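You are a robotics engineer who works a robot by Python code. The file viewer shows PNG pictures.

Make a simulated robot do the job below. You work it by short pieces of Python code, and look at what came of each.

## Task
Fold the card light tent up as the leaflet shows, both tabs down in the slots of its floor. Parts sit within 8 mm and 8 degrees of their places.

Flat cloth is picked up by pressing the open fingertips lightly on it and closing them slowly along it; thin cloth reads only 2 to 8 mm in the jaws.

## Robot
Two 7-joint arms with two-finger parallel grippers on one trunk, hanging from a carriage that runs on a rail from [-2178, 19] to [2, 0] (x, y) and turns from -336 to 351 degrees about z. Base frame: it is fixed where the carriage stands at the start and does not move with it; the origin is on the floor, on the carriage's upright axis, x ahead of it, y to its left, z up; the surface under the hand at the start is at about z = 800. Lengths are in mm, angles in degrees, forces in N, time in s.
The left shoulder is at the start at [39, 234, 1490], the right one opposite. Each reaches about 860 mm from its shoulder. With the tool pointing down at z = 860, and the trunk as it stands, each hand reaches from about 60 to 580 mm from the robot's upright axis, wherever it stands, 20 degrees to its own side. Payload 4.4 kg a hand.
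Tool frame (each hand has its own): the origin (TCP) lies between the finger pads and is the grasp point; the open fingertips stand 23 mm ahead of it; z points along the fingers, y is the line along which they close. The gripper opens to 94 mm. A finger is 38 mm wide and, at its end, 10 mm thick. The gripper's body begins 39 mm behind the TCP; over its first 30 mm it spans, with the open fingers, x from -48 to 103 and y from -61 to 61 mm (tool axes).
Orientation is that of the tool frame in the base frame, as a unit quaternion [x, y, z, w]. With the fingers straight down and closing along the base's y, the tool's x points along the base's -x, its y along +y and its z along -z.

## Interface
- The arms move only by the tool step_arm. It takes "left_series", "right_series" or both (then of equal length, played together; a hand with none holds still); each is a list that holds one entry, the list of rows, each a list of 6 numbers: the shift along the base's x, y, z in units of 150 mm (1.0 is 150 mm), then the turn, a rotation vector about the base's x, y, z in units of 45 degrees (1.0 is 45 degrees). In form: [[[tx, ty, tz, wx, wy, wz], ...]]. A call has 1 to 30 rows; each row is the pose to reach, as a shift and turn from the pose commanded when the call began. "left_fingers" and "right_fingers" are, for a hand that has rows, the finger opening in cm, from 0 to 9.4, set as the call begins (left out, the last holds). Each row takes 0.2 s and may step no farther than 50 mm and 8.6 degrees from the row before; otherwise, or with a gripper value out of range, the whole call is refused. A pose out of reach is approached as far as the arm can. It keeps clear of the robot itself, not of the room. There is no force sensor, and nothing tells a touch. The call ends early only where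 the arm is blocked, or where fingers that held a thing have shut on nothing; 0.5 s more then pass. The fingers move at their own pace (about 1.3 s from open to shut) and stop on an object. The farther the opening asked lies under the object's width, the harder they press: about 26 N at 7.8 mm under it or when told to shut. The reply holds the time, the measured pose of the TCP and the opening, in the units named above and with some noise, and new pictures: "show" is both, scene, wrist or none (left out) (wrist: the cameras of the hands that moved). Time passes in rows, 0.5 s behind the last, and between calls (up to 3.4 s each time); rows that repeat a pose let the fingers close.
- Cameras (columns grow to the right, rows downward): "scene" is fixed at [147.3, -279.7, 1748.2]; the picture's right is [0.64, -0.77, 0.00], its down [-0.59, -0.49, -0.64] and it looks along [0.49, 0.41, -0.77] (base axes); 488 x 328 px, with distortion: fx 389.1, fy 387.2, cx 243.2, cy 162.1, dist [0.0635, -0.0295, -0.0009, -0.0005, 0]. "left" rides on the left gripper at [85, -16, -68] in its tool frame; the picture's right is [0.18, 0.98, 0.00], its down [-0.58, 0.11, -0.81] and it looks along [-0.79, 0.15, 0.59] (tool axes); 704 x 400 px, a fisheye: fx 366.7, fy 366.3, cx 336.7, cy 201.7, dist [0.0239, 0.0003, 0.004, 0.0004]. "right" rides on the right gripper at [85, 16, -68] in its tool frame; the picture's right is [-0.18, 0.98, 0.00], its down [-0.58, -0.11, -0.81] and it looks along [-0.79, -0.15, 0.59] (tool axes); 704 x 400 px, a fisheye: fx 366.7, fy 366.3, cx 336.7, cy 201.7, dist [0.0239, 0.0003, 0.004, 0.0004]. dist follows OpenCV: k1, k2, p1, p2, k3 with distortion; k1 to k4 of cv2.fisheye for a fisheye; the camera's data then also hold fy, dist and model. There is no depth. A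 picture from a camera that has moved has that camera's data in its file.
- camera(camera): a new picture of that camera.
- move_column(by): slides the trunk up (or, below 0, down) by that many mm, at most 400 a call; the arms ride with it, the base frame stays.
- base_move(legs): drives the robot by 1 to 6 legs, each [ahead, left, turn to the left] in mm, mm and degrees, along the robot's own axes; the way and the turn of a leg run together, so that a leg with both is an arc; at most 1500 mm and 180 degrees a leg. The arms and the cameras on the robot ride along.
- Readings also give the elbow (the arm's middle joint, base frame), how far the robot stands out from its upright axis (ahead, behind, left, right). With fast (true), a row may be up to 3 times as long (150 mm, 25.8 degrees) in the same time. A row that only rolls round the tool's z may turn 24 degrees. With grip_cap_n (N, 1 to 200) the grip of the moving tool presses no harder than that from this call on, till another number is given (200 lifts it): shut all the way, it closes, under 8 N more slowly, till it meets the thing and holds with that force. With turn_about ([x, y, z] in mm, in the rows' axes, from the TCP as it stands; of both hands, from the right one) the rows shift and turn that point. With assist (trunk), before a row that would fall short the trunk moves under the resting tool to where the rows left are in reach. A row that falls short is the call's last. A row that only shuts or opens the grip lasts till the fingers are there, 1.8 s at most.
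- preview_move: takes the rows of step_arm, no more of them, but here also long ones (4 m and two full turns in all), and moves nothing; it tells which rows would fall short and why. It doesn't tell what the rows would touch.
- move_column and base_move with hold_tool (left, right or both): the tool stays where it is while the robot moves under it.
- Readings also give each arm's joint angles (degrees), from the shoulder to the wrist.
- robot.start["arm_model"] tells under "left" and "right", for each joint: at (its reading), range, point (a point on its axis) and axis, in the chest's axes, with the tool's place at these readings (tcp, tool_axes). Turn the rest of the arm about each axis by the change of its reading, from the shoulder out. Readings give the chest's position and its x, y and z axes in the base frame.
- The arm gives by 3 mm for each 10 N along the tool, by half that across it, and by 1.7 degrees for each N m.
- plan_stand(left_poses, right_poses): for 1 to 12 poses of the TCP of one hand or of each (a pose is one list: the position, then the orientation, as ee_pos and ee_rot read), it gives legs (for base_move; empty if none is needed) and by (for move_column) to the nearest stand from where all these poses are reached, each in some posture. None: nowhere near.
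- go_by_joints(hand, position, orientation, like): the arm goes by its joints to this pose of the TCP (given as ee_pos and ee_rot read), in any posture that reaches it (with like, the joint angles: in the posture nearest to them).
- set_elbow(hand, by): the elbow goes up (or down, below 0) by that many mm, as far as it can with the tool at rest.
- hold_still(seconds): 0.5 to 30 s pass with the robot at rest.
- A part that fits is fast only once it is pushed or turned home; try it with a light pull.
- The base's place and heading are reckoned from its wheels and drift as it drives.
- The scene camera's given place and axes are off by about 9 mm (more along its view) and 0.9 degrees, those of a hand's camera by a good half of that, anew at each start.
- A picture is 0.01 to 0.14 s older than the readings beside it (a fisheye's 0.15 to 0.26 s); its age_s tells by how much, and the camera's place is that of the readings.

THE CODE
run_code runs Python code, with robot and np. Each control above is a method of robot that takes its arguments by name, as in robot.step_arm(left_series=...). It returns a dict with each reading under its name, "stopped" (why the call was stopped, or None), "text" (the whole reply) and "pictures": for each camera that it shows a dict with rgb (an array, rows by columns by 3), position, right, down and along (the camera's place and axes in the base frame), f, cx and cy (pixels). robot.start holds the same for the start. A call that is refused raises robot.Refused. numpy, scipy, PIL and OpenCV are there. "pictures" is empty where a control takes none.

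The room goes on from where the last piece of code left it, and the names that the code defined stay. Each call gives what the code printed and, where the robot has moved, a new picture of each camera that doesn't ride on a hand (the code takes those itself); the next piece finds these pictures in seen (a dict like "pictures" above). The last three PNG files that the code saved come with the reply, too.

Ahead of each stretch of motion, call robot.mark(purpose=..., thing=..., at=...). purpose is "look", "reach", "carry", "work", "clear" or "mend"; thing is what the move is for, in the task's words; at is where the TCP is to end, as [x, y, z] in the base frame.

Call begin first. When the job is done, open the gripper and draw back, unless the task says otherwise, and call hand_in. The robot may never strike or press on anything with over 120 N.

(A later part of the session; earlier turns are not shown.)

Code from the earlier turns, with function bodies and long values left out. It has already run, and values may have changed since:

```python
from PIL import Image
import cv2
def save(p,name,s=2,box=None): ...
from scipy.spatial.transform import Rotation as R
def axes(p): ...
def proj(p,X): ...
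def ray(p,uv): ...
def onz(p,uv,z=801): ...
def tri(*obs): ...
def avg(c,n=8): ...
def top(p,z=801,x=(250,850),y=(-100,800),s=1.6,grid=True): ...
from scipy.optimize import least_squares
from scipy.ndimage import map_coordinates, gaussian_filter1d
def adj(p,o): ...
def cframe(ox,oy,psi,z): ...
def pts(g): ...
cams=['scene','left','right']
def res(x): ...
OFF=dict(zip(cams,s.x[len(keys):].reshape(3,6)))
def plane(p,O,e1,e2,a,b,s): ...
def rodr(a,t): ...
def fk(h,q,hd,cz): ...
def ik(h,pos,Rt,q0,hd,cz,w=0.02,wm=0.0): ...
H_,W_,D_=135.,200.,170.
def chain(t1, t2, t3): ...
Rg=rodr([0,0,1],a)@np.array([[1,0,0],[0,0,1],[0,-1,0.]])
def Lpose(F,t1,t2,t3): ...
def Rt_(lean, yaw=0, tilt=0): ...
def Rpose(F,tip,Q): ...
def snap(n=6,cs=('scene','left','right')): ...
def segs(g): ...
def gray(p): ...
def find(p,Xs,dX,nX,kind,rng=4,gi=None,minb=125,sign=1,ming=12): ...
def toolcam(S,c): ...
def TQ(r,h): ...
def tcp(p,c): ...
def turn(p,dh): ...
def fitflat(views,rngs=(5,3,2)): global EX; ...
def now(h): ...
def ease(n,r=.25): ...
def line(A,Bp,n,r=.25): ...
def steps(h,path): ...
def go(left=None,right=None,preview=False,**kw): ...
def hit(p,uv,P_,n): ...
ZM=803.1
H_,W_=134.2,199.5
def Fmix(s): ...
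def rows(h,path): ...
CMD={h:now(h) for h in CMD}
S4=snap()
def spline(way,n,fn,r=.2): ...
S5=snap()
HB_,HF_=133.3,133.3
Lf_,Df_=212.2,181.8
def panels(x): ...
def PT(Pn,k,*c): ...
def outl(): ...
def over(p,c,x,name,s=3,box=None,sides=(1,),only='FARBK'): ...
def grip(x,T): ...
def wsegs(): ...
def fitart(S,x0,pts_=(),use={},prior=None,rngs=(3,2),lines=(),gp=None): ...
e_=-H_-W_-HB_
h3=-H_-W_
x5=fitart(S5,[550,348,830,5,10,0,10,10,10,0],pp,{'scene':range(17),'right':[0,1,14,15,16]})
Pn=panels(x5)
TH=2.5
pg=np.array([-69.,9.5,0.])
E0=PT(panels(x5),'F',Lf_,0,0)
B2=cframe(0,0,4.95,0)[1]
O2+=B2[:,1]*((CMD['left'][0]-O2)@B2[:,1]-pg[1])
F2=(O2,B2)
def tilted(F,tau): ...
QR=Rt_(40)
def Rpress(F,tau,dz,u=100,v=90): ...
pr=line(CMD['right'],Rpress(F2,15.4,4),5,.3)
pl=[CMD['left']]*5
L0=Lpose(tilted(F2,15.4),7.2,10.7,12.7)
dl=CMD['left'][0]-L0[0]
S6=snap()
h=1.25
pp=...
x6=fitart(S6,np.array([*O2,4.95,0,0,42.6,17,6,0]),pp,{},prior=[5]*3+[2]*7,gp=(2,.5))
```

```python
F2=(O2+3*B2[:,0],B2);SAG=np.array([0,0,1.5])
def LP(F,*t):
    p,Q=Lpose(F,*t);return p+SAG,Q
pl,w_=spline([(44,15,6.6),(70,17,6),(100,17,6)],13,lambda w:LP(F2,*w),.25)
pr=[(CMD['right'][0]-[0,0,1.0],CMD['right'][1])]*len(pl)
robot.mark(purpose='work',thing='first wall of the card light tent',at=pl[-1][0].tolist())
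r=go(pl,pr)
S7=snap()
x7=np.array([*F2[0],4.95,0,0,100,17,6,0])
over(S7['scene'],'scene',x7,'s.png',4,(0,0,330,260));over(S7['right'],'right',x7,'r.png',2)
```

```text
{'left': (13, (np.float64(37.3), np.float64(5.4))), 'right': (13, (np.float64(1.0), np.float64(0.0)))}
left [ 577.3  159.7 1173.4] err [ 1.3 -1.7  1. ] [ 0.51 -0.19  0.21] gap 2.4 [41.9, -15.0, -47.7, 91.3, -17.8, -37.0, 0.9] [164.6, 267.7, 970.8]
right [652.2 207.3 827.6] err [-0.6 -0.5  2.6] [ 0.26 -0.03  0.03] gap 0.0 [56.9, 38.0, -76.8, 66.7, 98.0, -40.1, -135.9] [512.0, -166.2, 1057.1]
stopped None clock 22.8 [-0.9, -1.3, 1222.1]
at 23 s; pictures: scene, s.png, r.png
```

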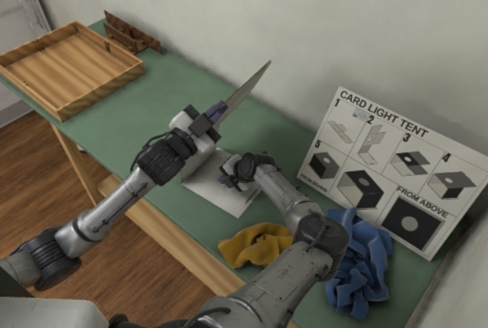

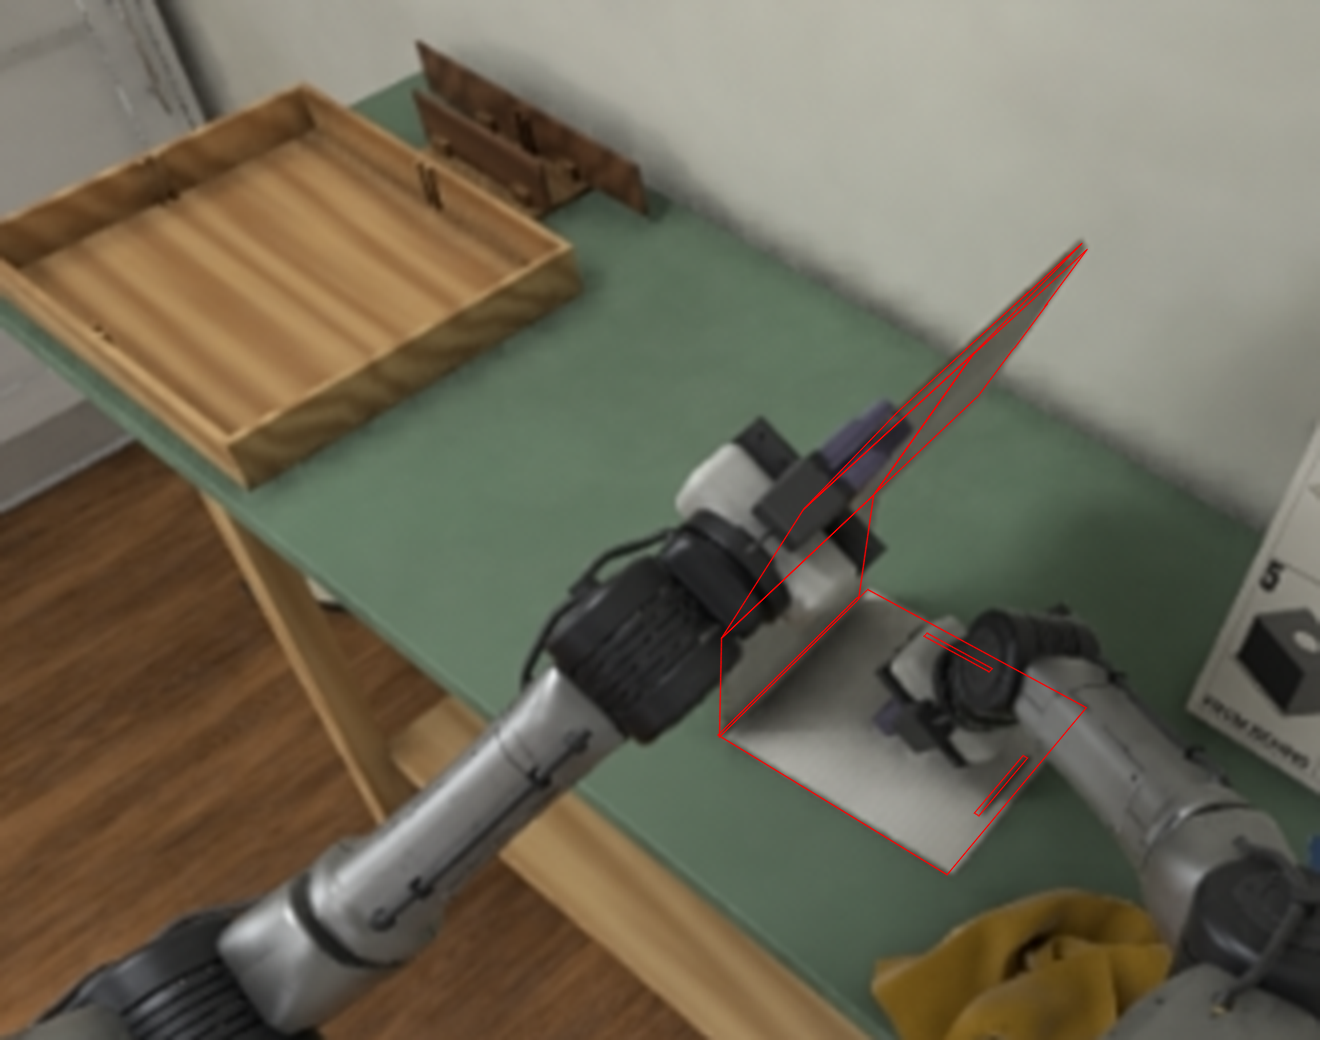

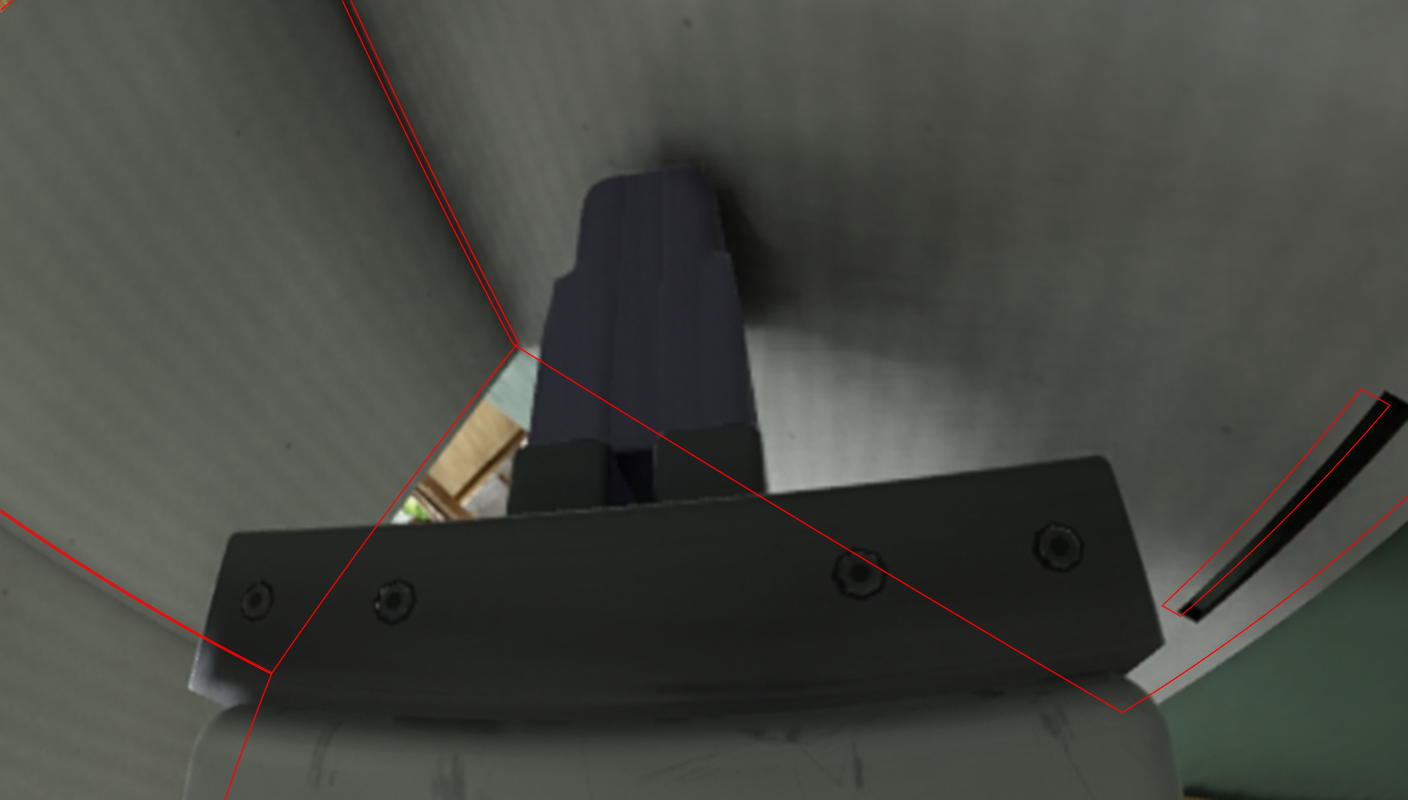

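```python
def dark(p,col,r0,r1):
    g=gaussian_filter1d(gray(p)[r0:r1,col-2:col+3].mean(1),2.5,order=2);return (col,r0+6+int(np.argmax(g[6:-6])))
L2=[dark(S7['right'],10,250,290),dark(S7['right'],45,272,312),dark(S7['right'],80,295,335)];print(L2)
pp=[('right','F',(h,0,h),(261,174)),('right','F',(198,53.5,h),(589,306.3)),('right','F',(202,53.5,h),(598,311.3)),('right','F',(198,116.5,h),(693,195.5))]
ll=[('right','A',(-H_,0,h),(-H_,D_,h),uv) for uv in L2]+[('right','A',(-H_,0,h),(0,0,h),(196,260))]
x7=fitart(S7,np.array([*F2[0],4.95,0,0,100,17,6,0]),pp,{},prior=[5,5,2,1,.3,.3,5,5,5,1],gp=(2,.5),lines=ll)
print(grip(x7,tcp(S7['left'],'left')))
```

```text
[(10, 271), (45, 293), (80, 314)]
right F (1.25, 0, 1.25) [-1.8  0.5]
right F (198, 53.5, 1.25) [-0.1 -0.3]
right F (202, 53.5, 1.25) [ 0.3 -0. ]
right F (198, 116.5, 1.25) [0.3 0.3]
line right A (-134.2, 0, 1.25) (-134.2, 170.0, 1.25) -0.4
line right A (-134.2, 0, 1.25) (-134.2, 170.0, 1.25) -0.3
line right A (-134.2, 0, 1.25) (-134.2, 170.0, 1.25) -0.7
line right A (-134.2, 0, 1.25) (0, 0, 1.25) -0.7
x [5.543e+02 3.082e+02 8.040e+02 5.400e+00 0.000e+00 1.000e-01 1.016e+02
 1.370e+01 8.100e+00 0.000e+00]
sd [0.5 0.3 0.4 0.2 0.2 0.2 0.7 1.2 1.  1. ]
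(array([-68.83701126,   9.61378416,  -0.23039428]), array([0.1526304 , 0.03883343, 0.24617344]))
at 23 s; pictures: none, as the robot has not moved
```

```python
O3=O2-38*B2[:,0];F3=(O3,B2)
def Fs(s,l): return (F2[0]+(O3-F2[0])*s+[0,0,l],B2)
ws=[(0,0,99,16.5,5.7),(0,0,96.5,15,5),(0,0,93,13,4.2),(0,0,89.5,11,3.4),(0,0,86.5,9,2.6),(.1,3,84,7,1.8),(.35,12,82,5,1),(.65,23,81,4,.5),(.9,32,80.3,3.3,.1),(1,35,80,3,0)]
pl=[LP(Fs(*w[:2]),*w[2:]) for w in ws]
pr=[(CMD['right'][0]+[0,0,l]-B2[:,0]*d,CMD['right'][1]) for l,d in[(0,0),(0,0),(0,0),(1,0),(8,0),(22,4),(38,13),(52,23),(60,30),(63,33)]]
robot.mark(purpose='carry',thing='card light tent',at=pl[-1][0].tolist())
r=go(pl,pr)
S8=snap()
x8=np.array([*Fs(1,35)[0],4.95,0,0,80,3,0,0])
over(S8['scene'],'scene',x8,'s.png',4,(0,0,330,260));over(S8['right'],'right',x8,'r.png',2)
save(np.hstack([S7['left']['rgb'][:220,280:480],S8['left']['rgb'][:220,280:480]]),'l.png',3)
```

```text
{'left': (10, (np.float64(35.6), np.float64(6.3))), 'right': (10, (np.float64(18.4), np.float64(0.0)))}
left [ 554.3  411.6 1235.4] err [-0.2  2.7 -2.9] [ 0.17 -0.19  0.45] gap 2.4 [49.4, -1.3, -25.3, 90.2, 15.4, -34.3, 14.5] [140.8, 374.2, 997.4]
right [650.9 241.2 886.1] err [ 1.   0.5 -1.9] [-0.18 -0.03  0.08] gap 0.0 [62.6, 37.0, -77.0, 70.0, 94.0, -44.4, -127.0] [518.4, -148.0, 1083.3]
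stopped None clock 25.3 [-1.5, -1.5, 1222.1]
at 25 s; pictures: scene, s.png, r.png, l.png
```

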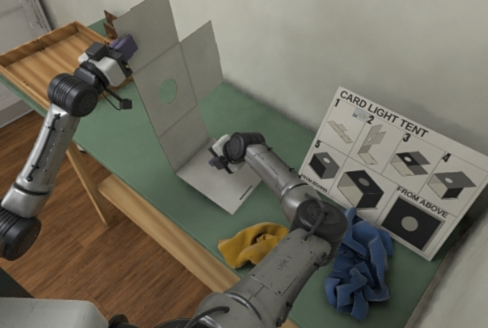

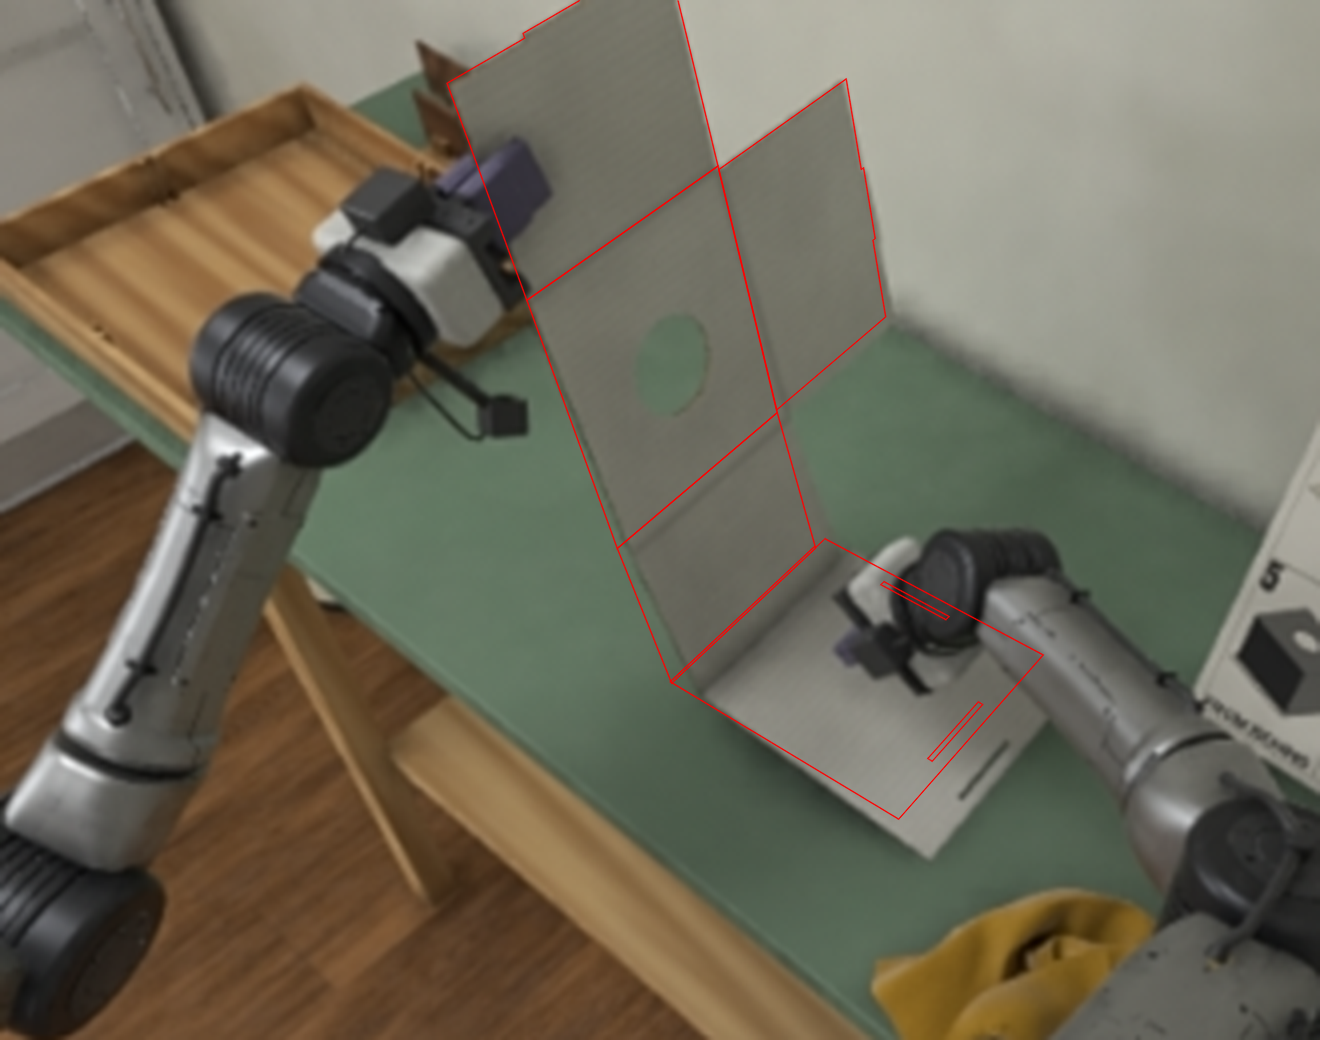

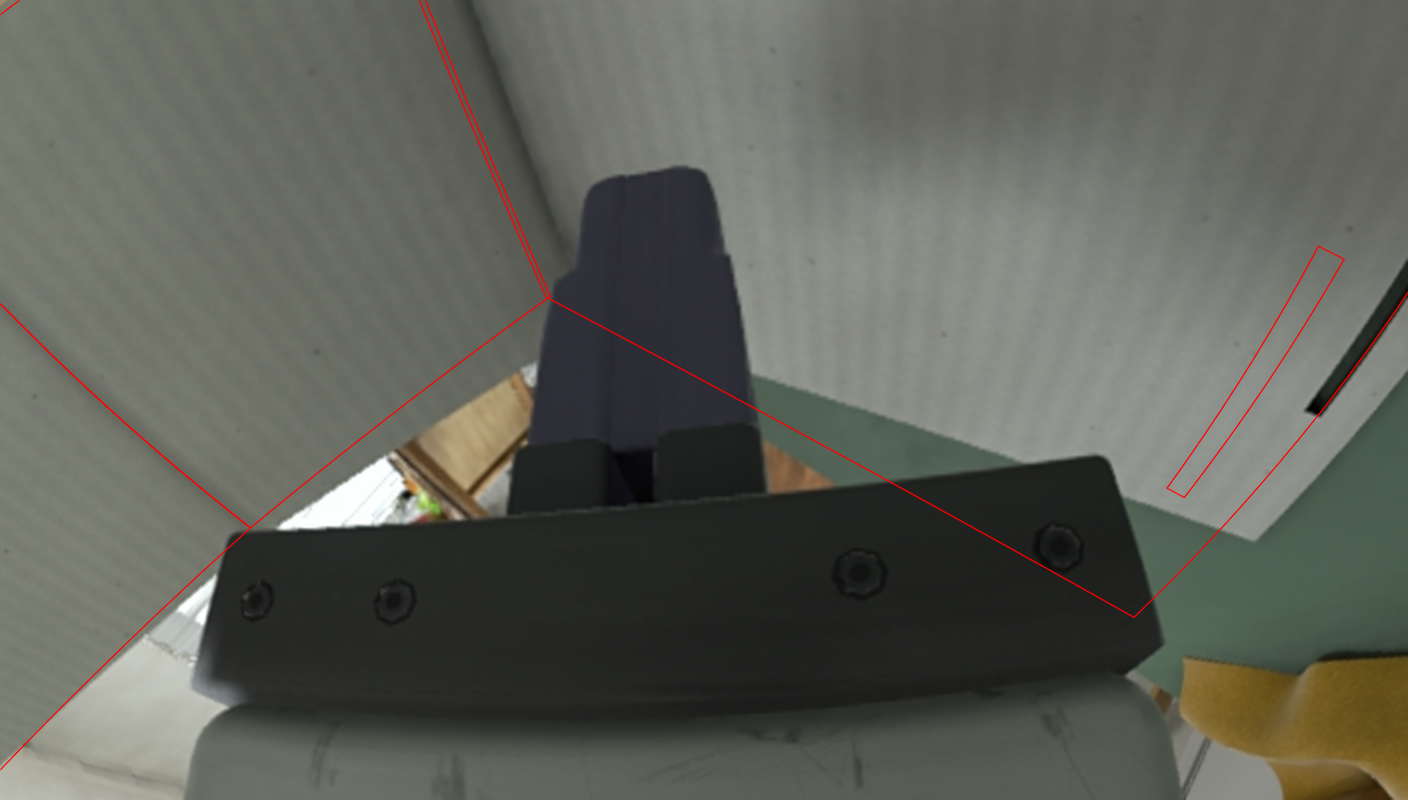

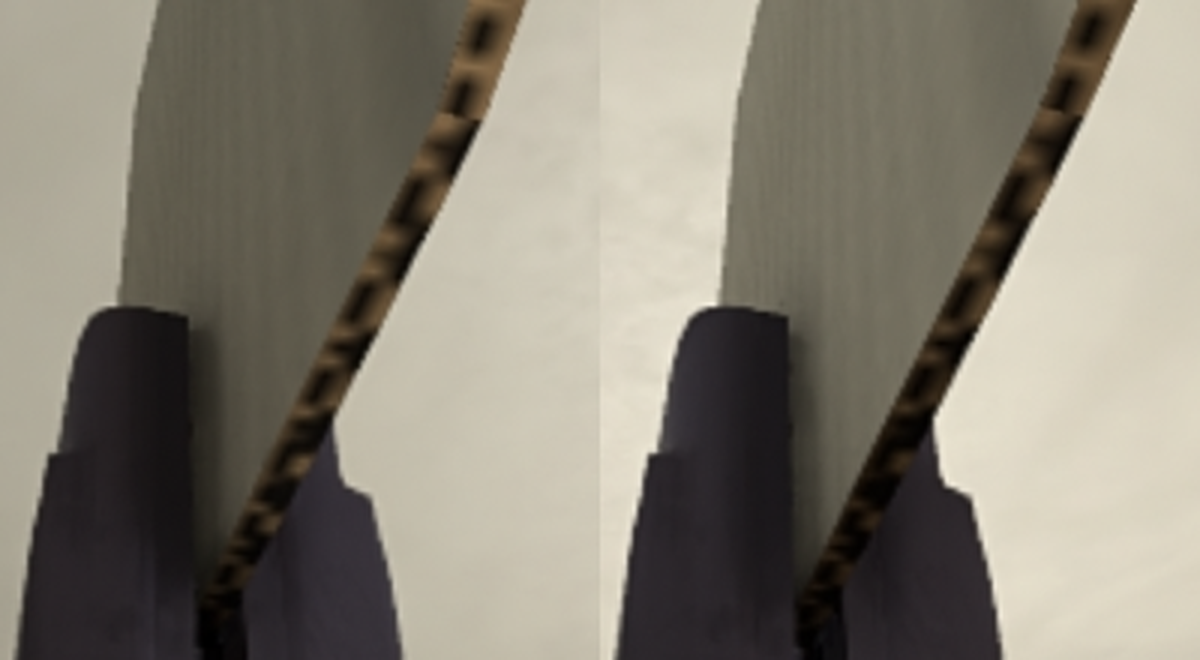

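```python
pp=[('right','F',(Lf_,0,h),(627,270.5)),('right','F',(198,53.5,h),(651.7,204)),('right','F',(202,53.5,h),(660,207.5)),('scene','F',(Lf_,0,h),(232.5,214.7)),('scene','B',(e_,0,h),(111.5,20)),('scene','K',(h3+2.5,D_+HF_,h),(210.5,19.5))]
ll=[('right','F',(0,0,h),(Lf_,0,h),(380,188)),('right','A',(0,0,h),(-H_,0,h),(265,182)),('right','A',(0,0,h),(-H_,0,h),(140,263)),('right','R',(h3,0,h),(-H_,0,h),(105,288)),('right','R',(h3,0,h),(-H_,0,h),(20,363)),('right','F',(h,0,h),(h,D_,h),(234,0)),('right','F',(h,0,h),(h,D_,h),(280,116)),('right','R',(-H_,0,h),(-H_,D_,h),(0,151)),('right','R',(-H_,0,h),(-H_,D_,h),(120,261))]
x8=fitart(S8,np.array([*Fs(.3,35)[0],4.95,9,0,75,0,0,0]),pp,{},prior=[50,50,50,5,20,5,20,10,10,2],gp=(2,.5),lines=ll)
print(grip(x8,tcp(S8['left'],'left')));Pn=panels(x8);print(PT(Pn,'F',Lf_,0,-h),PT(Pn,'F',Lf_,Df_,-h))
over(S8['scene'],'scene',x8,'s.png',4,(0,0,330,260));over(S8['right'],'right',x8,'r.png',2)
```

```text
right F (212.2, 0, 1.25) [ 0.1 -0.1]
right F (198, 53.5, 1.25) [0.4 0.4]
right F (202, 53.5, 1.25) [-0.2 -0.3]
scene F (212.2, 0, 1.25) [-0.4 -0.3]
scene B (-467.0, 0, 1.25) [0.  1.1]
scene K (-331.2, 303.3, 1.25) [-0.2  0.2]
line right F (0, 0, 1.25) (212.2, 0, 1.25) -0.3
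line right A (0, 0, 1.25) (-134.2, 0, 1.25) -0.1
line right A (0, 0, 1.25) (-134.2, 0, 1.25) -0.7
line right R (-333.7, 0, 1.25) (-134.2, 0, 1.25) -1.0
line right R (-333.7, 0, 1.25) (-134.2, 0, 1.25) 0.0
line right F (1.25, 0, 1.25) (1.25, 170.0, 1.25) -0.3
line right F (1.25, 0, 1.25) (1.25, 170.0, 1.25) 1.0
line right R (-134.2, 0, 1.25) (-134.2, 170.0, 1.25) 0.5
line right R (-134.2, 0, 1.25) (-134.2, 170.0, 1.25) -0.6
x [ 5.543e+02  3.256e+02  8.405e+02  5.400e+00  1.040e+01 -1.000e-01
  6.210e+01  6.700e+00  3.900e+00  3.000e-01]
sd [0.5 0.4 0.4 0.2 0.3 0.2 0.7 0.8 0.8 1.3]
(array([-71.30828123,   7.51207518,   0.52787361]), array([0.02170665, 0.04549649, 0.27179153]))
[573.8638636  118.03160587 800.94280913] [754.86072779 135.09978525 800.71388659]
at 25 s; pictures: s.png, r.png
```

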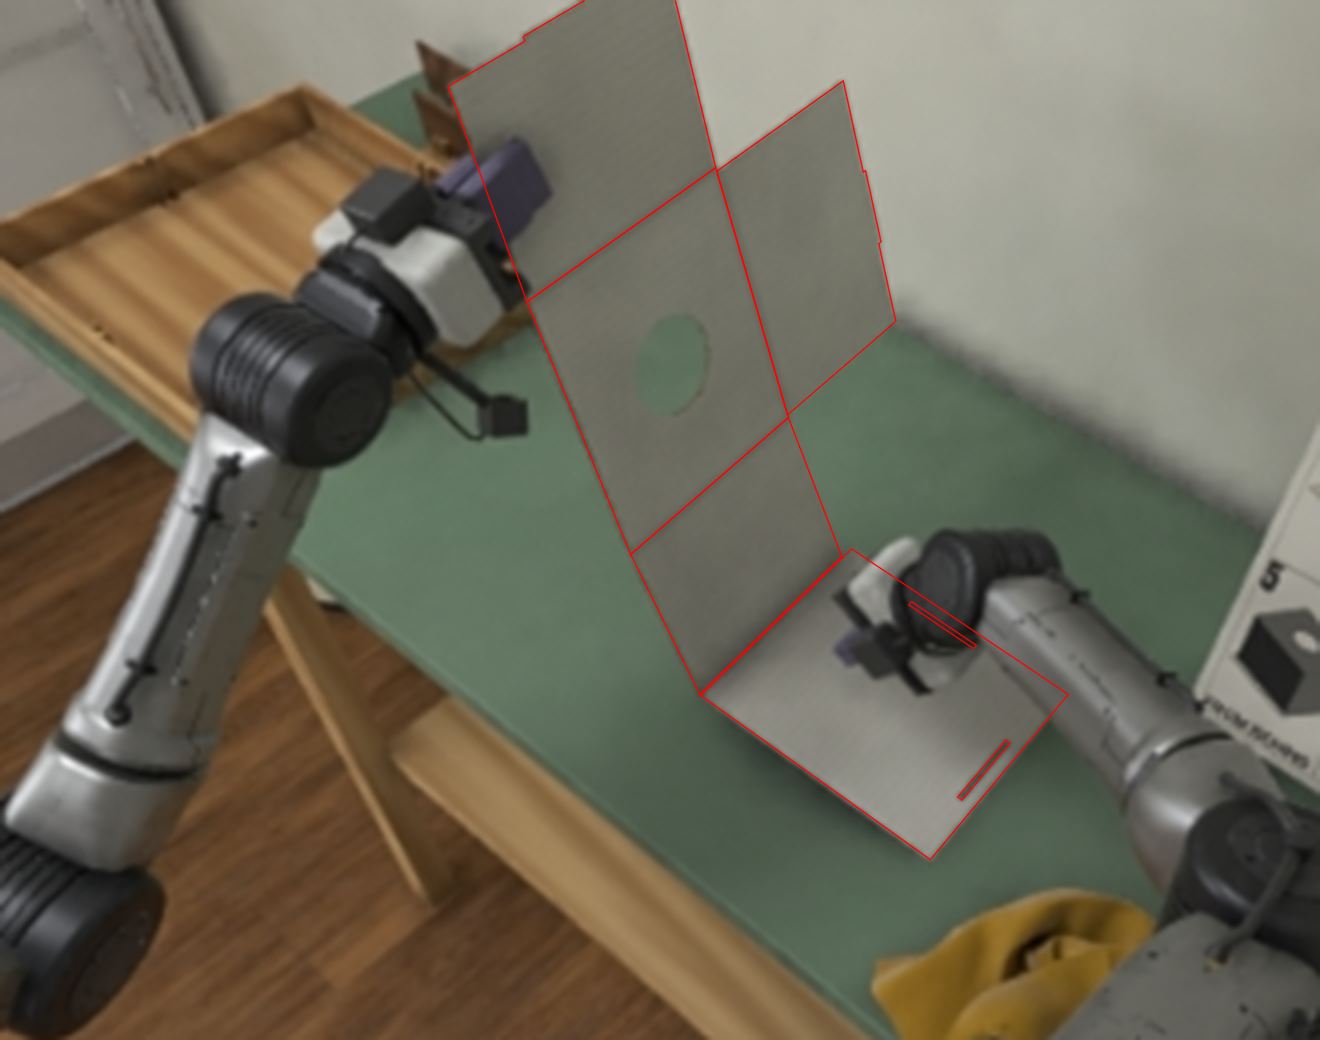

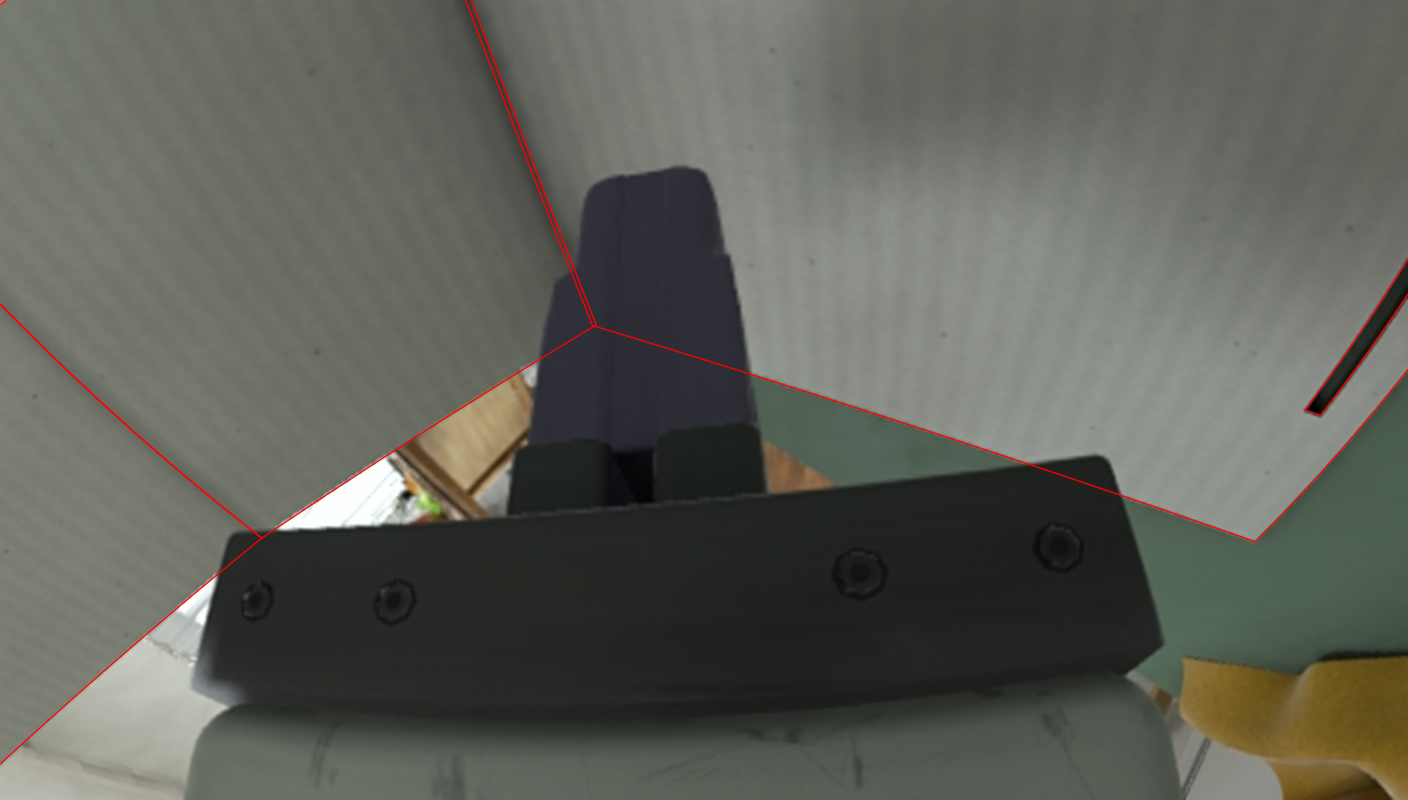

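```python
pl=line(CMD['left'],LP(Fs(1,95),76,2,0),6,.35)
pr=line(CMD['right'],(CMD['right'][0]+[0,0,28],CMD['right'][1]),6,.35)
robot.mark(purpose='carry',thing='card light tent',at=pl[-1][0].tolist())
r=go(pl,pr)
S9=snap()
x9=np.array([*Fs(1,95)[0],5.2,21,0,55,2,0,0])
over(S9['scene'],'scene',x9,'s.png',4,(0,0,330,260));over(S9['right'],'right',x9,'r.png',2)
save(np.hstack([S4['left']['rgb'][:220,280:480],S8['left']['rgb'][:220,280:480],S9['left']['rgb'][:220,280:480]]),'l.png',2.5)
```

```text
{'left': (6, (np.float64(14.0), np.float64(1.1))), 'right': (6, (np.float64(6.2), np.float64(0.0)))}
left [ 551.9  441.  1290.9] err [ 0.1 -0.  -1.5] [ 0.32 -0.24  0.13] gap 2.4 [56.3, -0.3, -22.1, 87.7, 20.9, -38.6, 16.6] [158.1, 399.1, 1035.8]
right [649.1 241.1 915.6] err [-0.8  0.3 -0.4] [-0.19 -0.05 -0.01] gap 0.0 [65.8, 38.7, -78.4, 73.4, 94.2, -45.6, -123.7] [529.0, -160.3, 1099.7]
stopped None clock 27.0 [-0.7, -0.1, 1222.1]
at 27 s; pictures: scene, s.png, r.png, l.png
```

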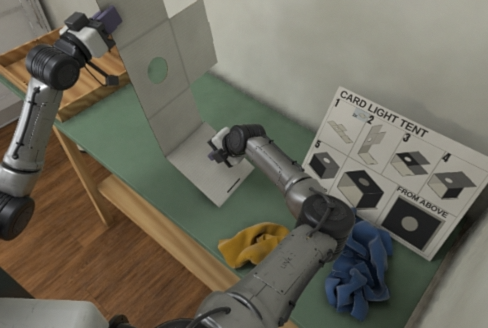

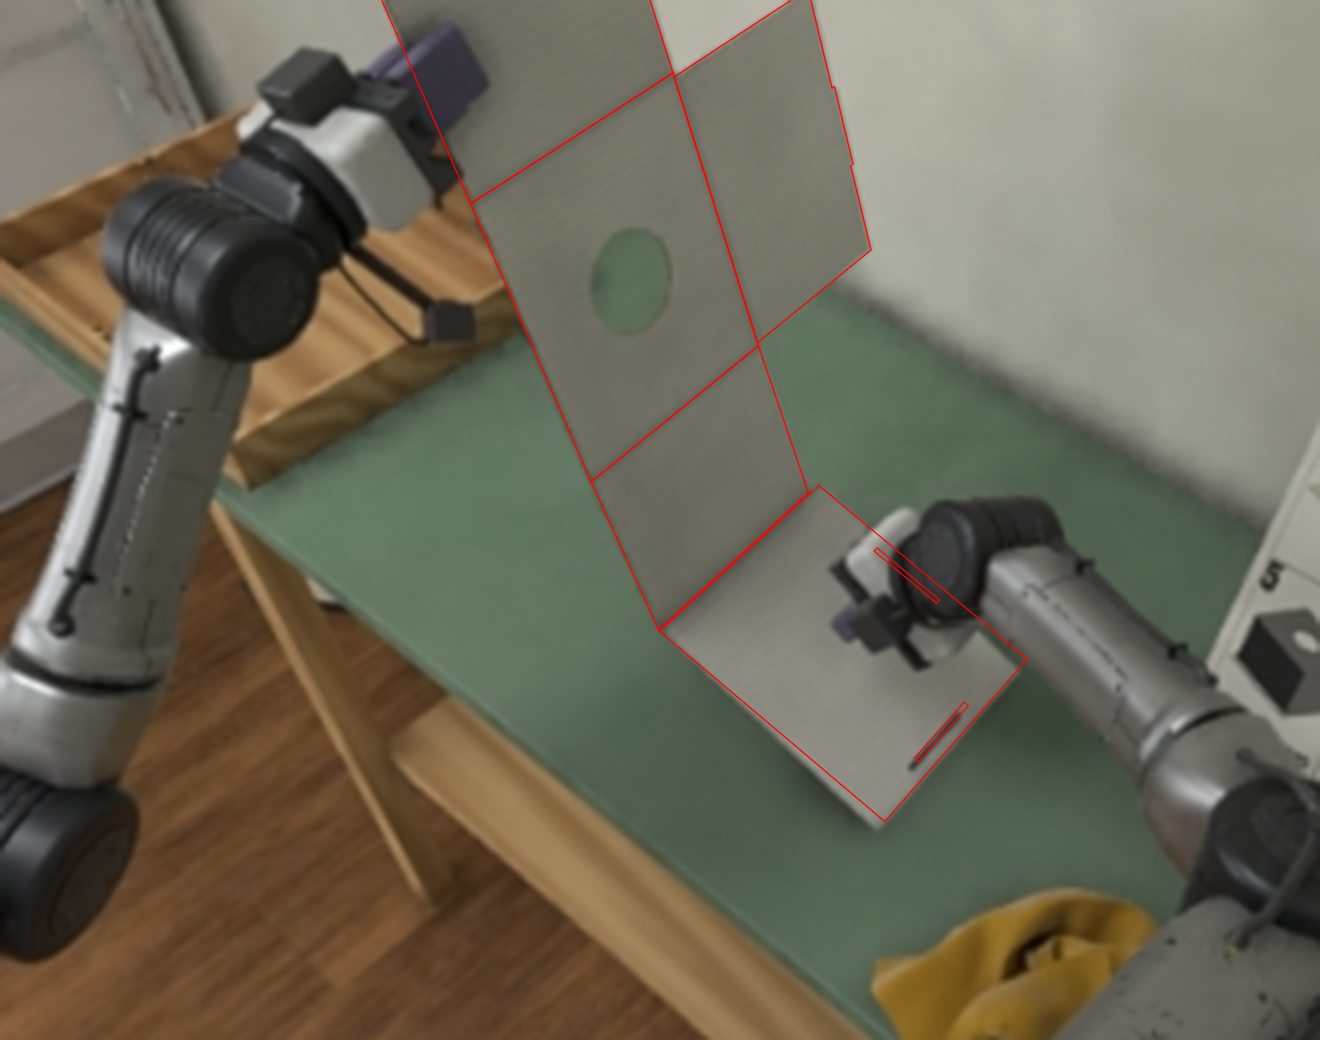

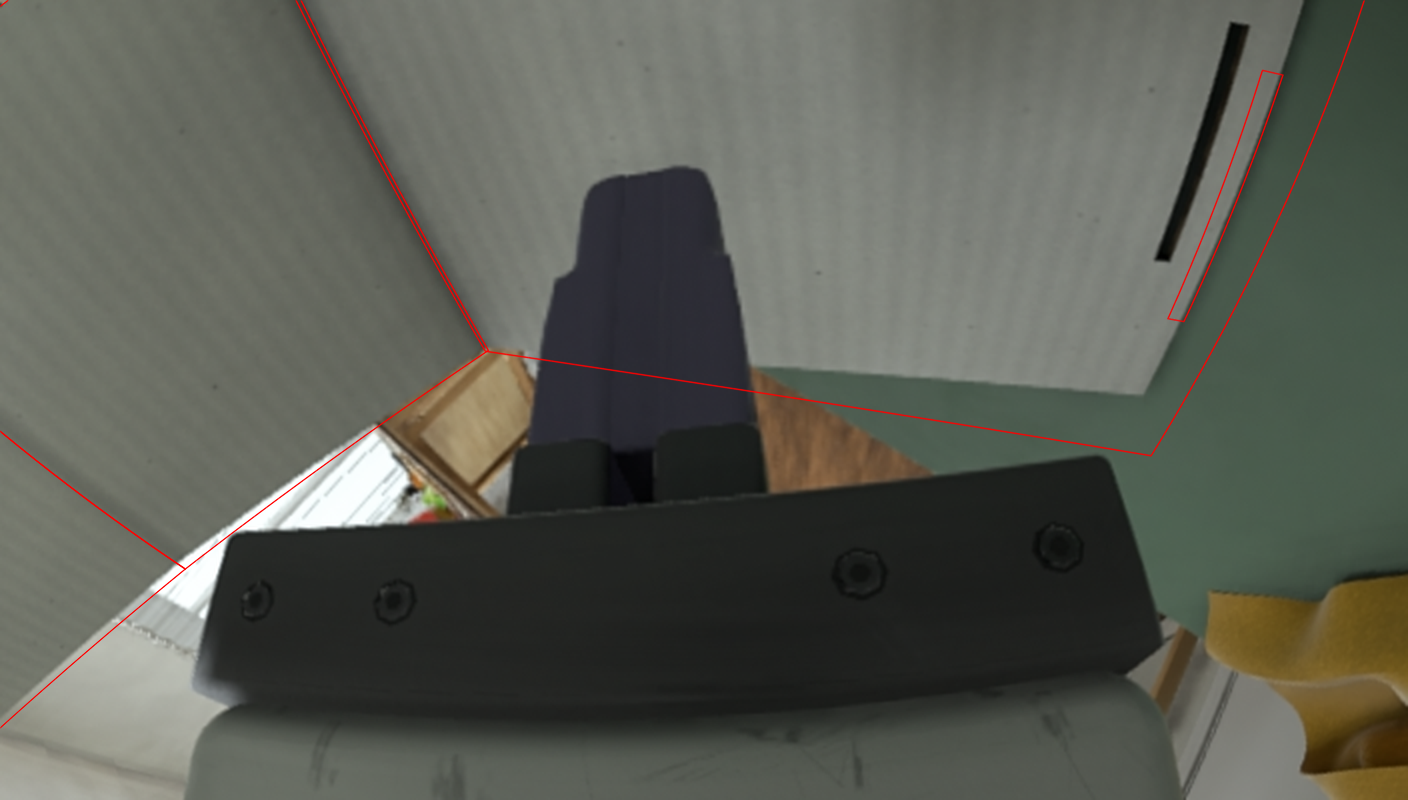

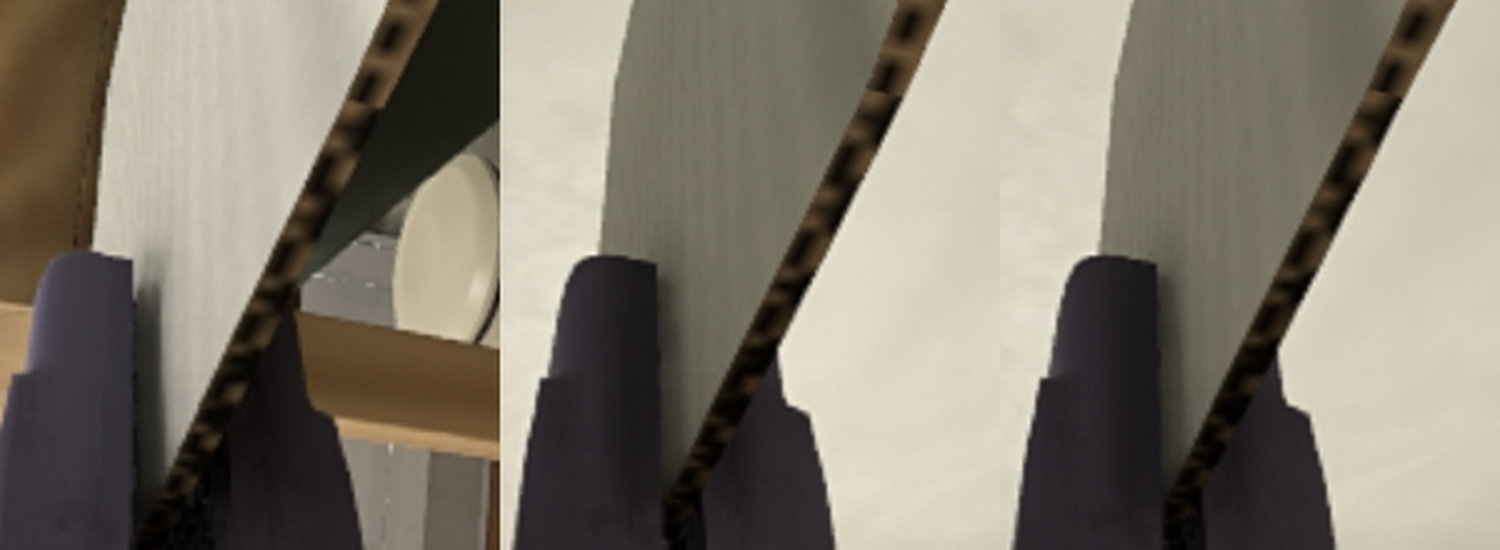

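```python
pp=[('right','F',(Lf_,0,h),(571.5,197.3)),('right','F',(198,53.5,h),(577,130)),('right','F',(202,53.5,h),(584.8,130.5)),('right','F',(198,116.5,h),(615.3,10.5)),('right','F',(202,116.5,h),(624.5,12)),('scene','F',(Lf_,0,h),(219.3,207.3)),('right','F',(.6,0,h),(244,173.5))]
ll=[('right','F',(0,0,h),(Lf_,0,h),(380,183.3)),('right','A',(0,0,h),(-H_,0,h),(187,212.3)),('right','R',(h3,0,h),(-H_,0,h),(75,294.5)),('right','R',(h3,0,h),(-H_,0,h),(0,359.5)),('right','F',(h,0,h),(h,D_,h),(150,0)),('right','R',(-H_,0,h),(-H_,D_,h),(0,215.5))]
x9=fitart(S9,x9,pp,{},prior=[50,50,50,5,20,5,20,10,10,2],gp=(2,.5),lines=ll)
print(grip(x9,tcp(S9['left'],'left')));Pn=panels(x9);print(PT(Pn,'F',Lf_,0,-h),PT(Pn,'F',Lf_,Df_,-h))
Sx=snap(3)
save(np.hstack([S9['right']['rgb'][:220,500:704],Sx['right']['rgb'][:220,500:704]]),'r.png',3)
```

```text
right F (212.2, 0, 1.25) [0.1 0.4]
right F (198, 53.5, 1.25) [ 0.3 -0.4]
right F (202, 53.5, 1.25) [-0.1 -0.1]
right F (198, 116.5, 1.25) [0.2 0. ]
right F (202, 116.5, 1.25) [0.1 0.2]
scene F (212.2, 0, 1.25) [-0.7 -0.2]
right F (0.6, 0, 1.25) [-1.5  0.7]
line right F (0, 0, 1.25) (212.2, 0, 1.25) 0.6
line right A (0, 0, 1.25) (-134.2, 0, 1.25) -0.2
line right R (-333.7, 0, 1.25) (-134.2, 0, 1.25) -0.7
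line right R (-333.7, 0, 1.25) (-134.2, 0, 1.25) -0.6
line right F (1.25, 0, 1.25) (1.25, 170.0, 1.25) -0.2
line right R (-134.2, 0, 1.25) (-134.2, 170.0, 1.25) -0.8
x [5.505e+02 3.527e+02 8.980e+02 5.000e+00 2.650e+01 1.000e-01 4.910e+01
 2.300e+00 5.000e-01 0.000e+00]
sd [0.4 0.4 0.5 0.2 0.3 0.2 0.7 1.  0.8 2. ]
(array([-69.03469403,   9.29931225,   1.16119969]), array([-0.10237941, -0.08623554,  0.23790082]))
[566.90376475 164.12631749 802.05076838] [748.03077883 179.75364888 802.22764805]
at 27 s; pictures: r.png
```

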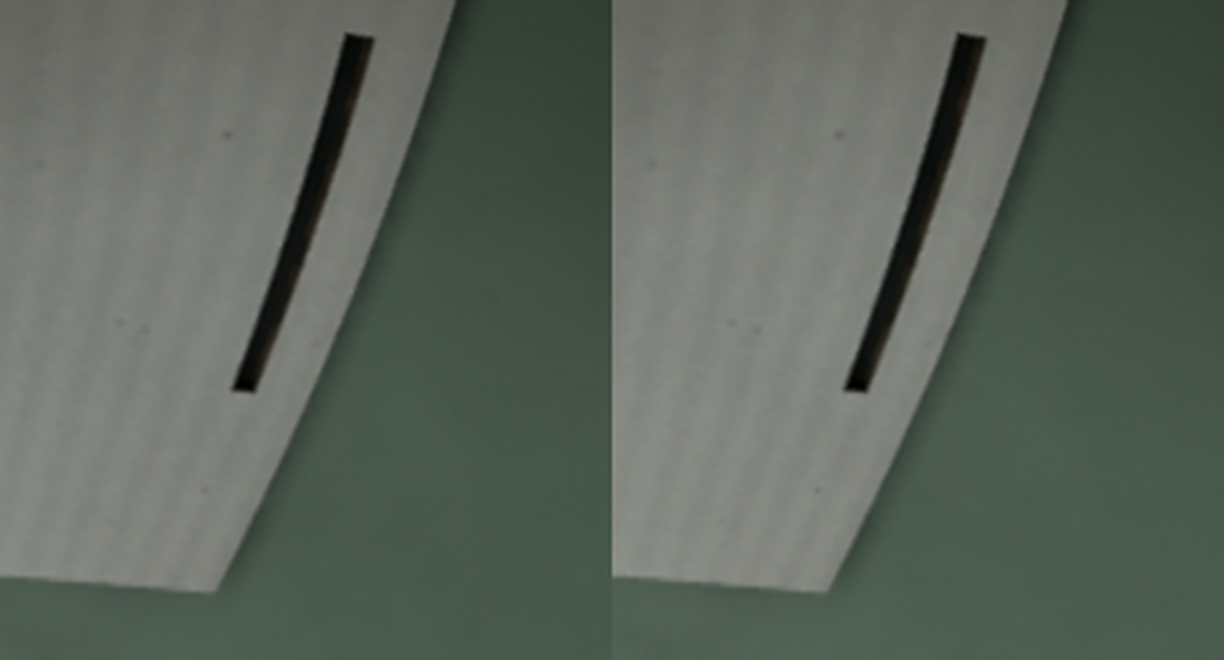

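```python
F4=(O3-10*B2[:,0],B2);print(F4[0])
Lt=LP(F4,80,17,5)
pl=line(CMD['left'],Lt,8,.3);pl+=[pl[-1]]*2
Rt=Rpress(F4,0,-2.0,u=160)
pr=line(CMD['right'],(Rt[0]+[0,0,8],Rt[1]),8,.3)+[(Rt[0]+[0,0,3],Rt[1]),Rt]
robot.mark(purpose='carry',thing='card light tent',at=pl[-1][0].tolist())
r=go(pl,pr)
S10=snap()
x10=np.array([*F4[0],4.95,0,0,80,17,5,0])
over(S10['scene'],'scene',x10,'s.png',4,(0,0,330,260));over(S10['right'],'right',x10,'r.png',2)
```

```text
[549.00984225 362.24409641 803.1       ]
{'left': (10, (np.float64(20.7), np.float64(3.8))), 'right': (10, (np.float64(15.0), np.float64(0.0)))}
left [ 560.5  348.1 1202.2] err [ 0.7  0.3 -0. ] [ 0.27 -0.12 -0.18] gap 2.4 [47.3, -0.4, -34.5, 92.6, 8.2, -31.8, 6.3] [132.2, 372.4, 983.3]
right [653.6 196.4 826.7] err [-0.2  0.5  1.1] [-0.14 -0.01  0.1 ] gap 0.0 [56.8, 39.6, -77.0, 68.0, 98.4, -40.2, -136.1] [510.3, -176.3, 1059.9]
stopped None clock 29.2 [-0.4, -0.3, 1222.4]
at 29 s; pictures: scene, s.png, r.png
```

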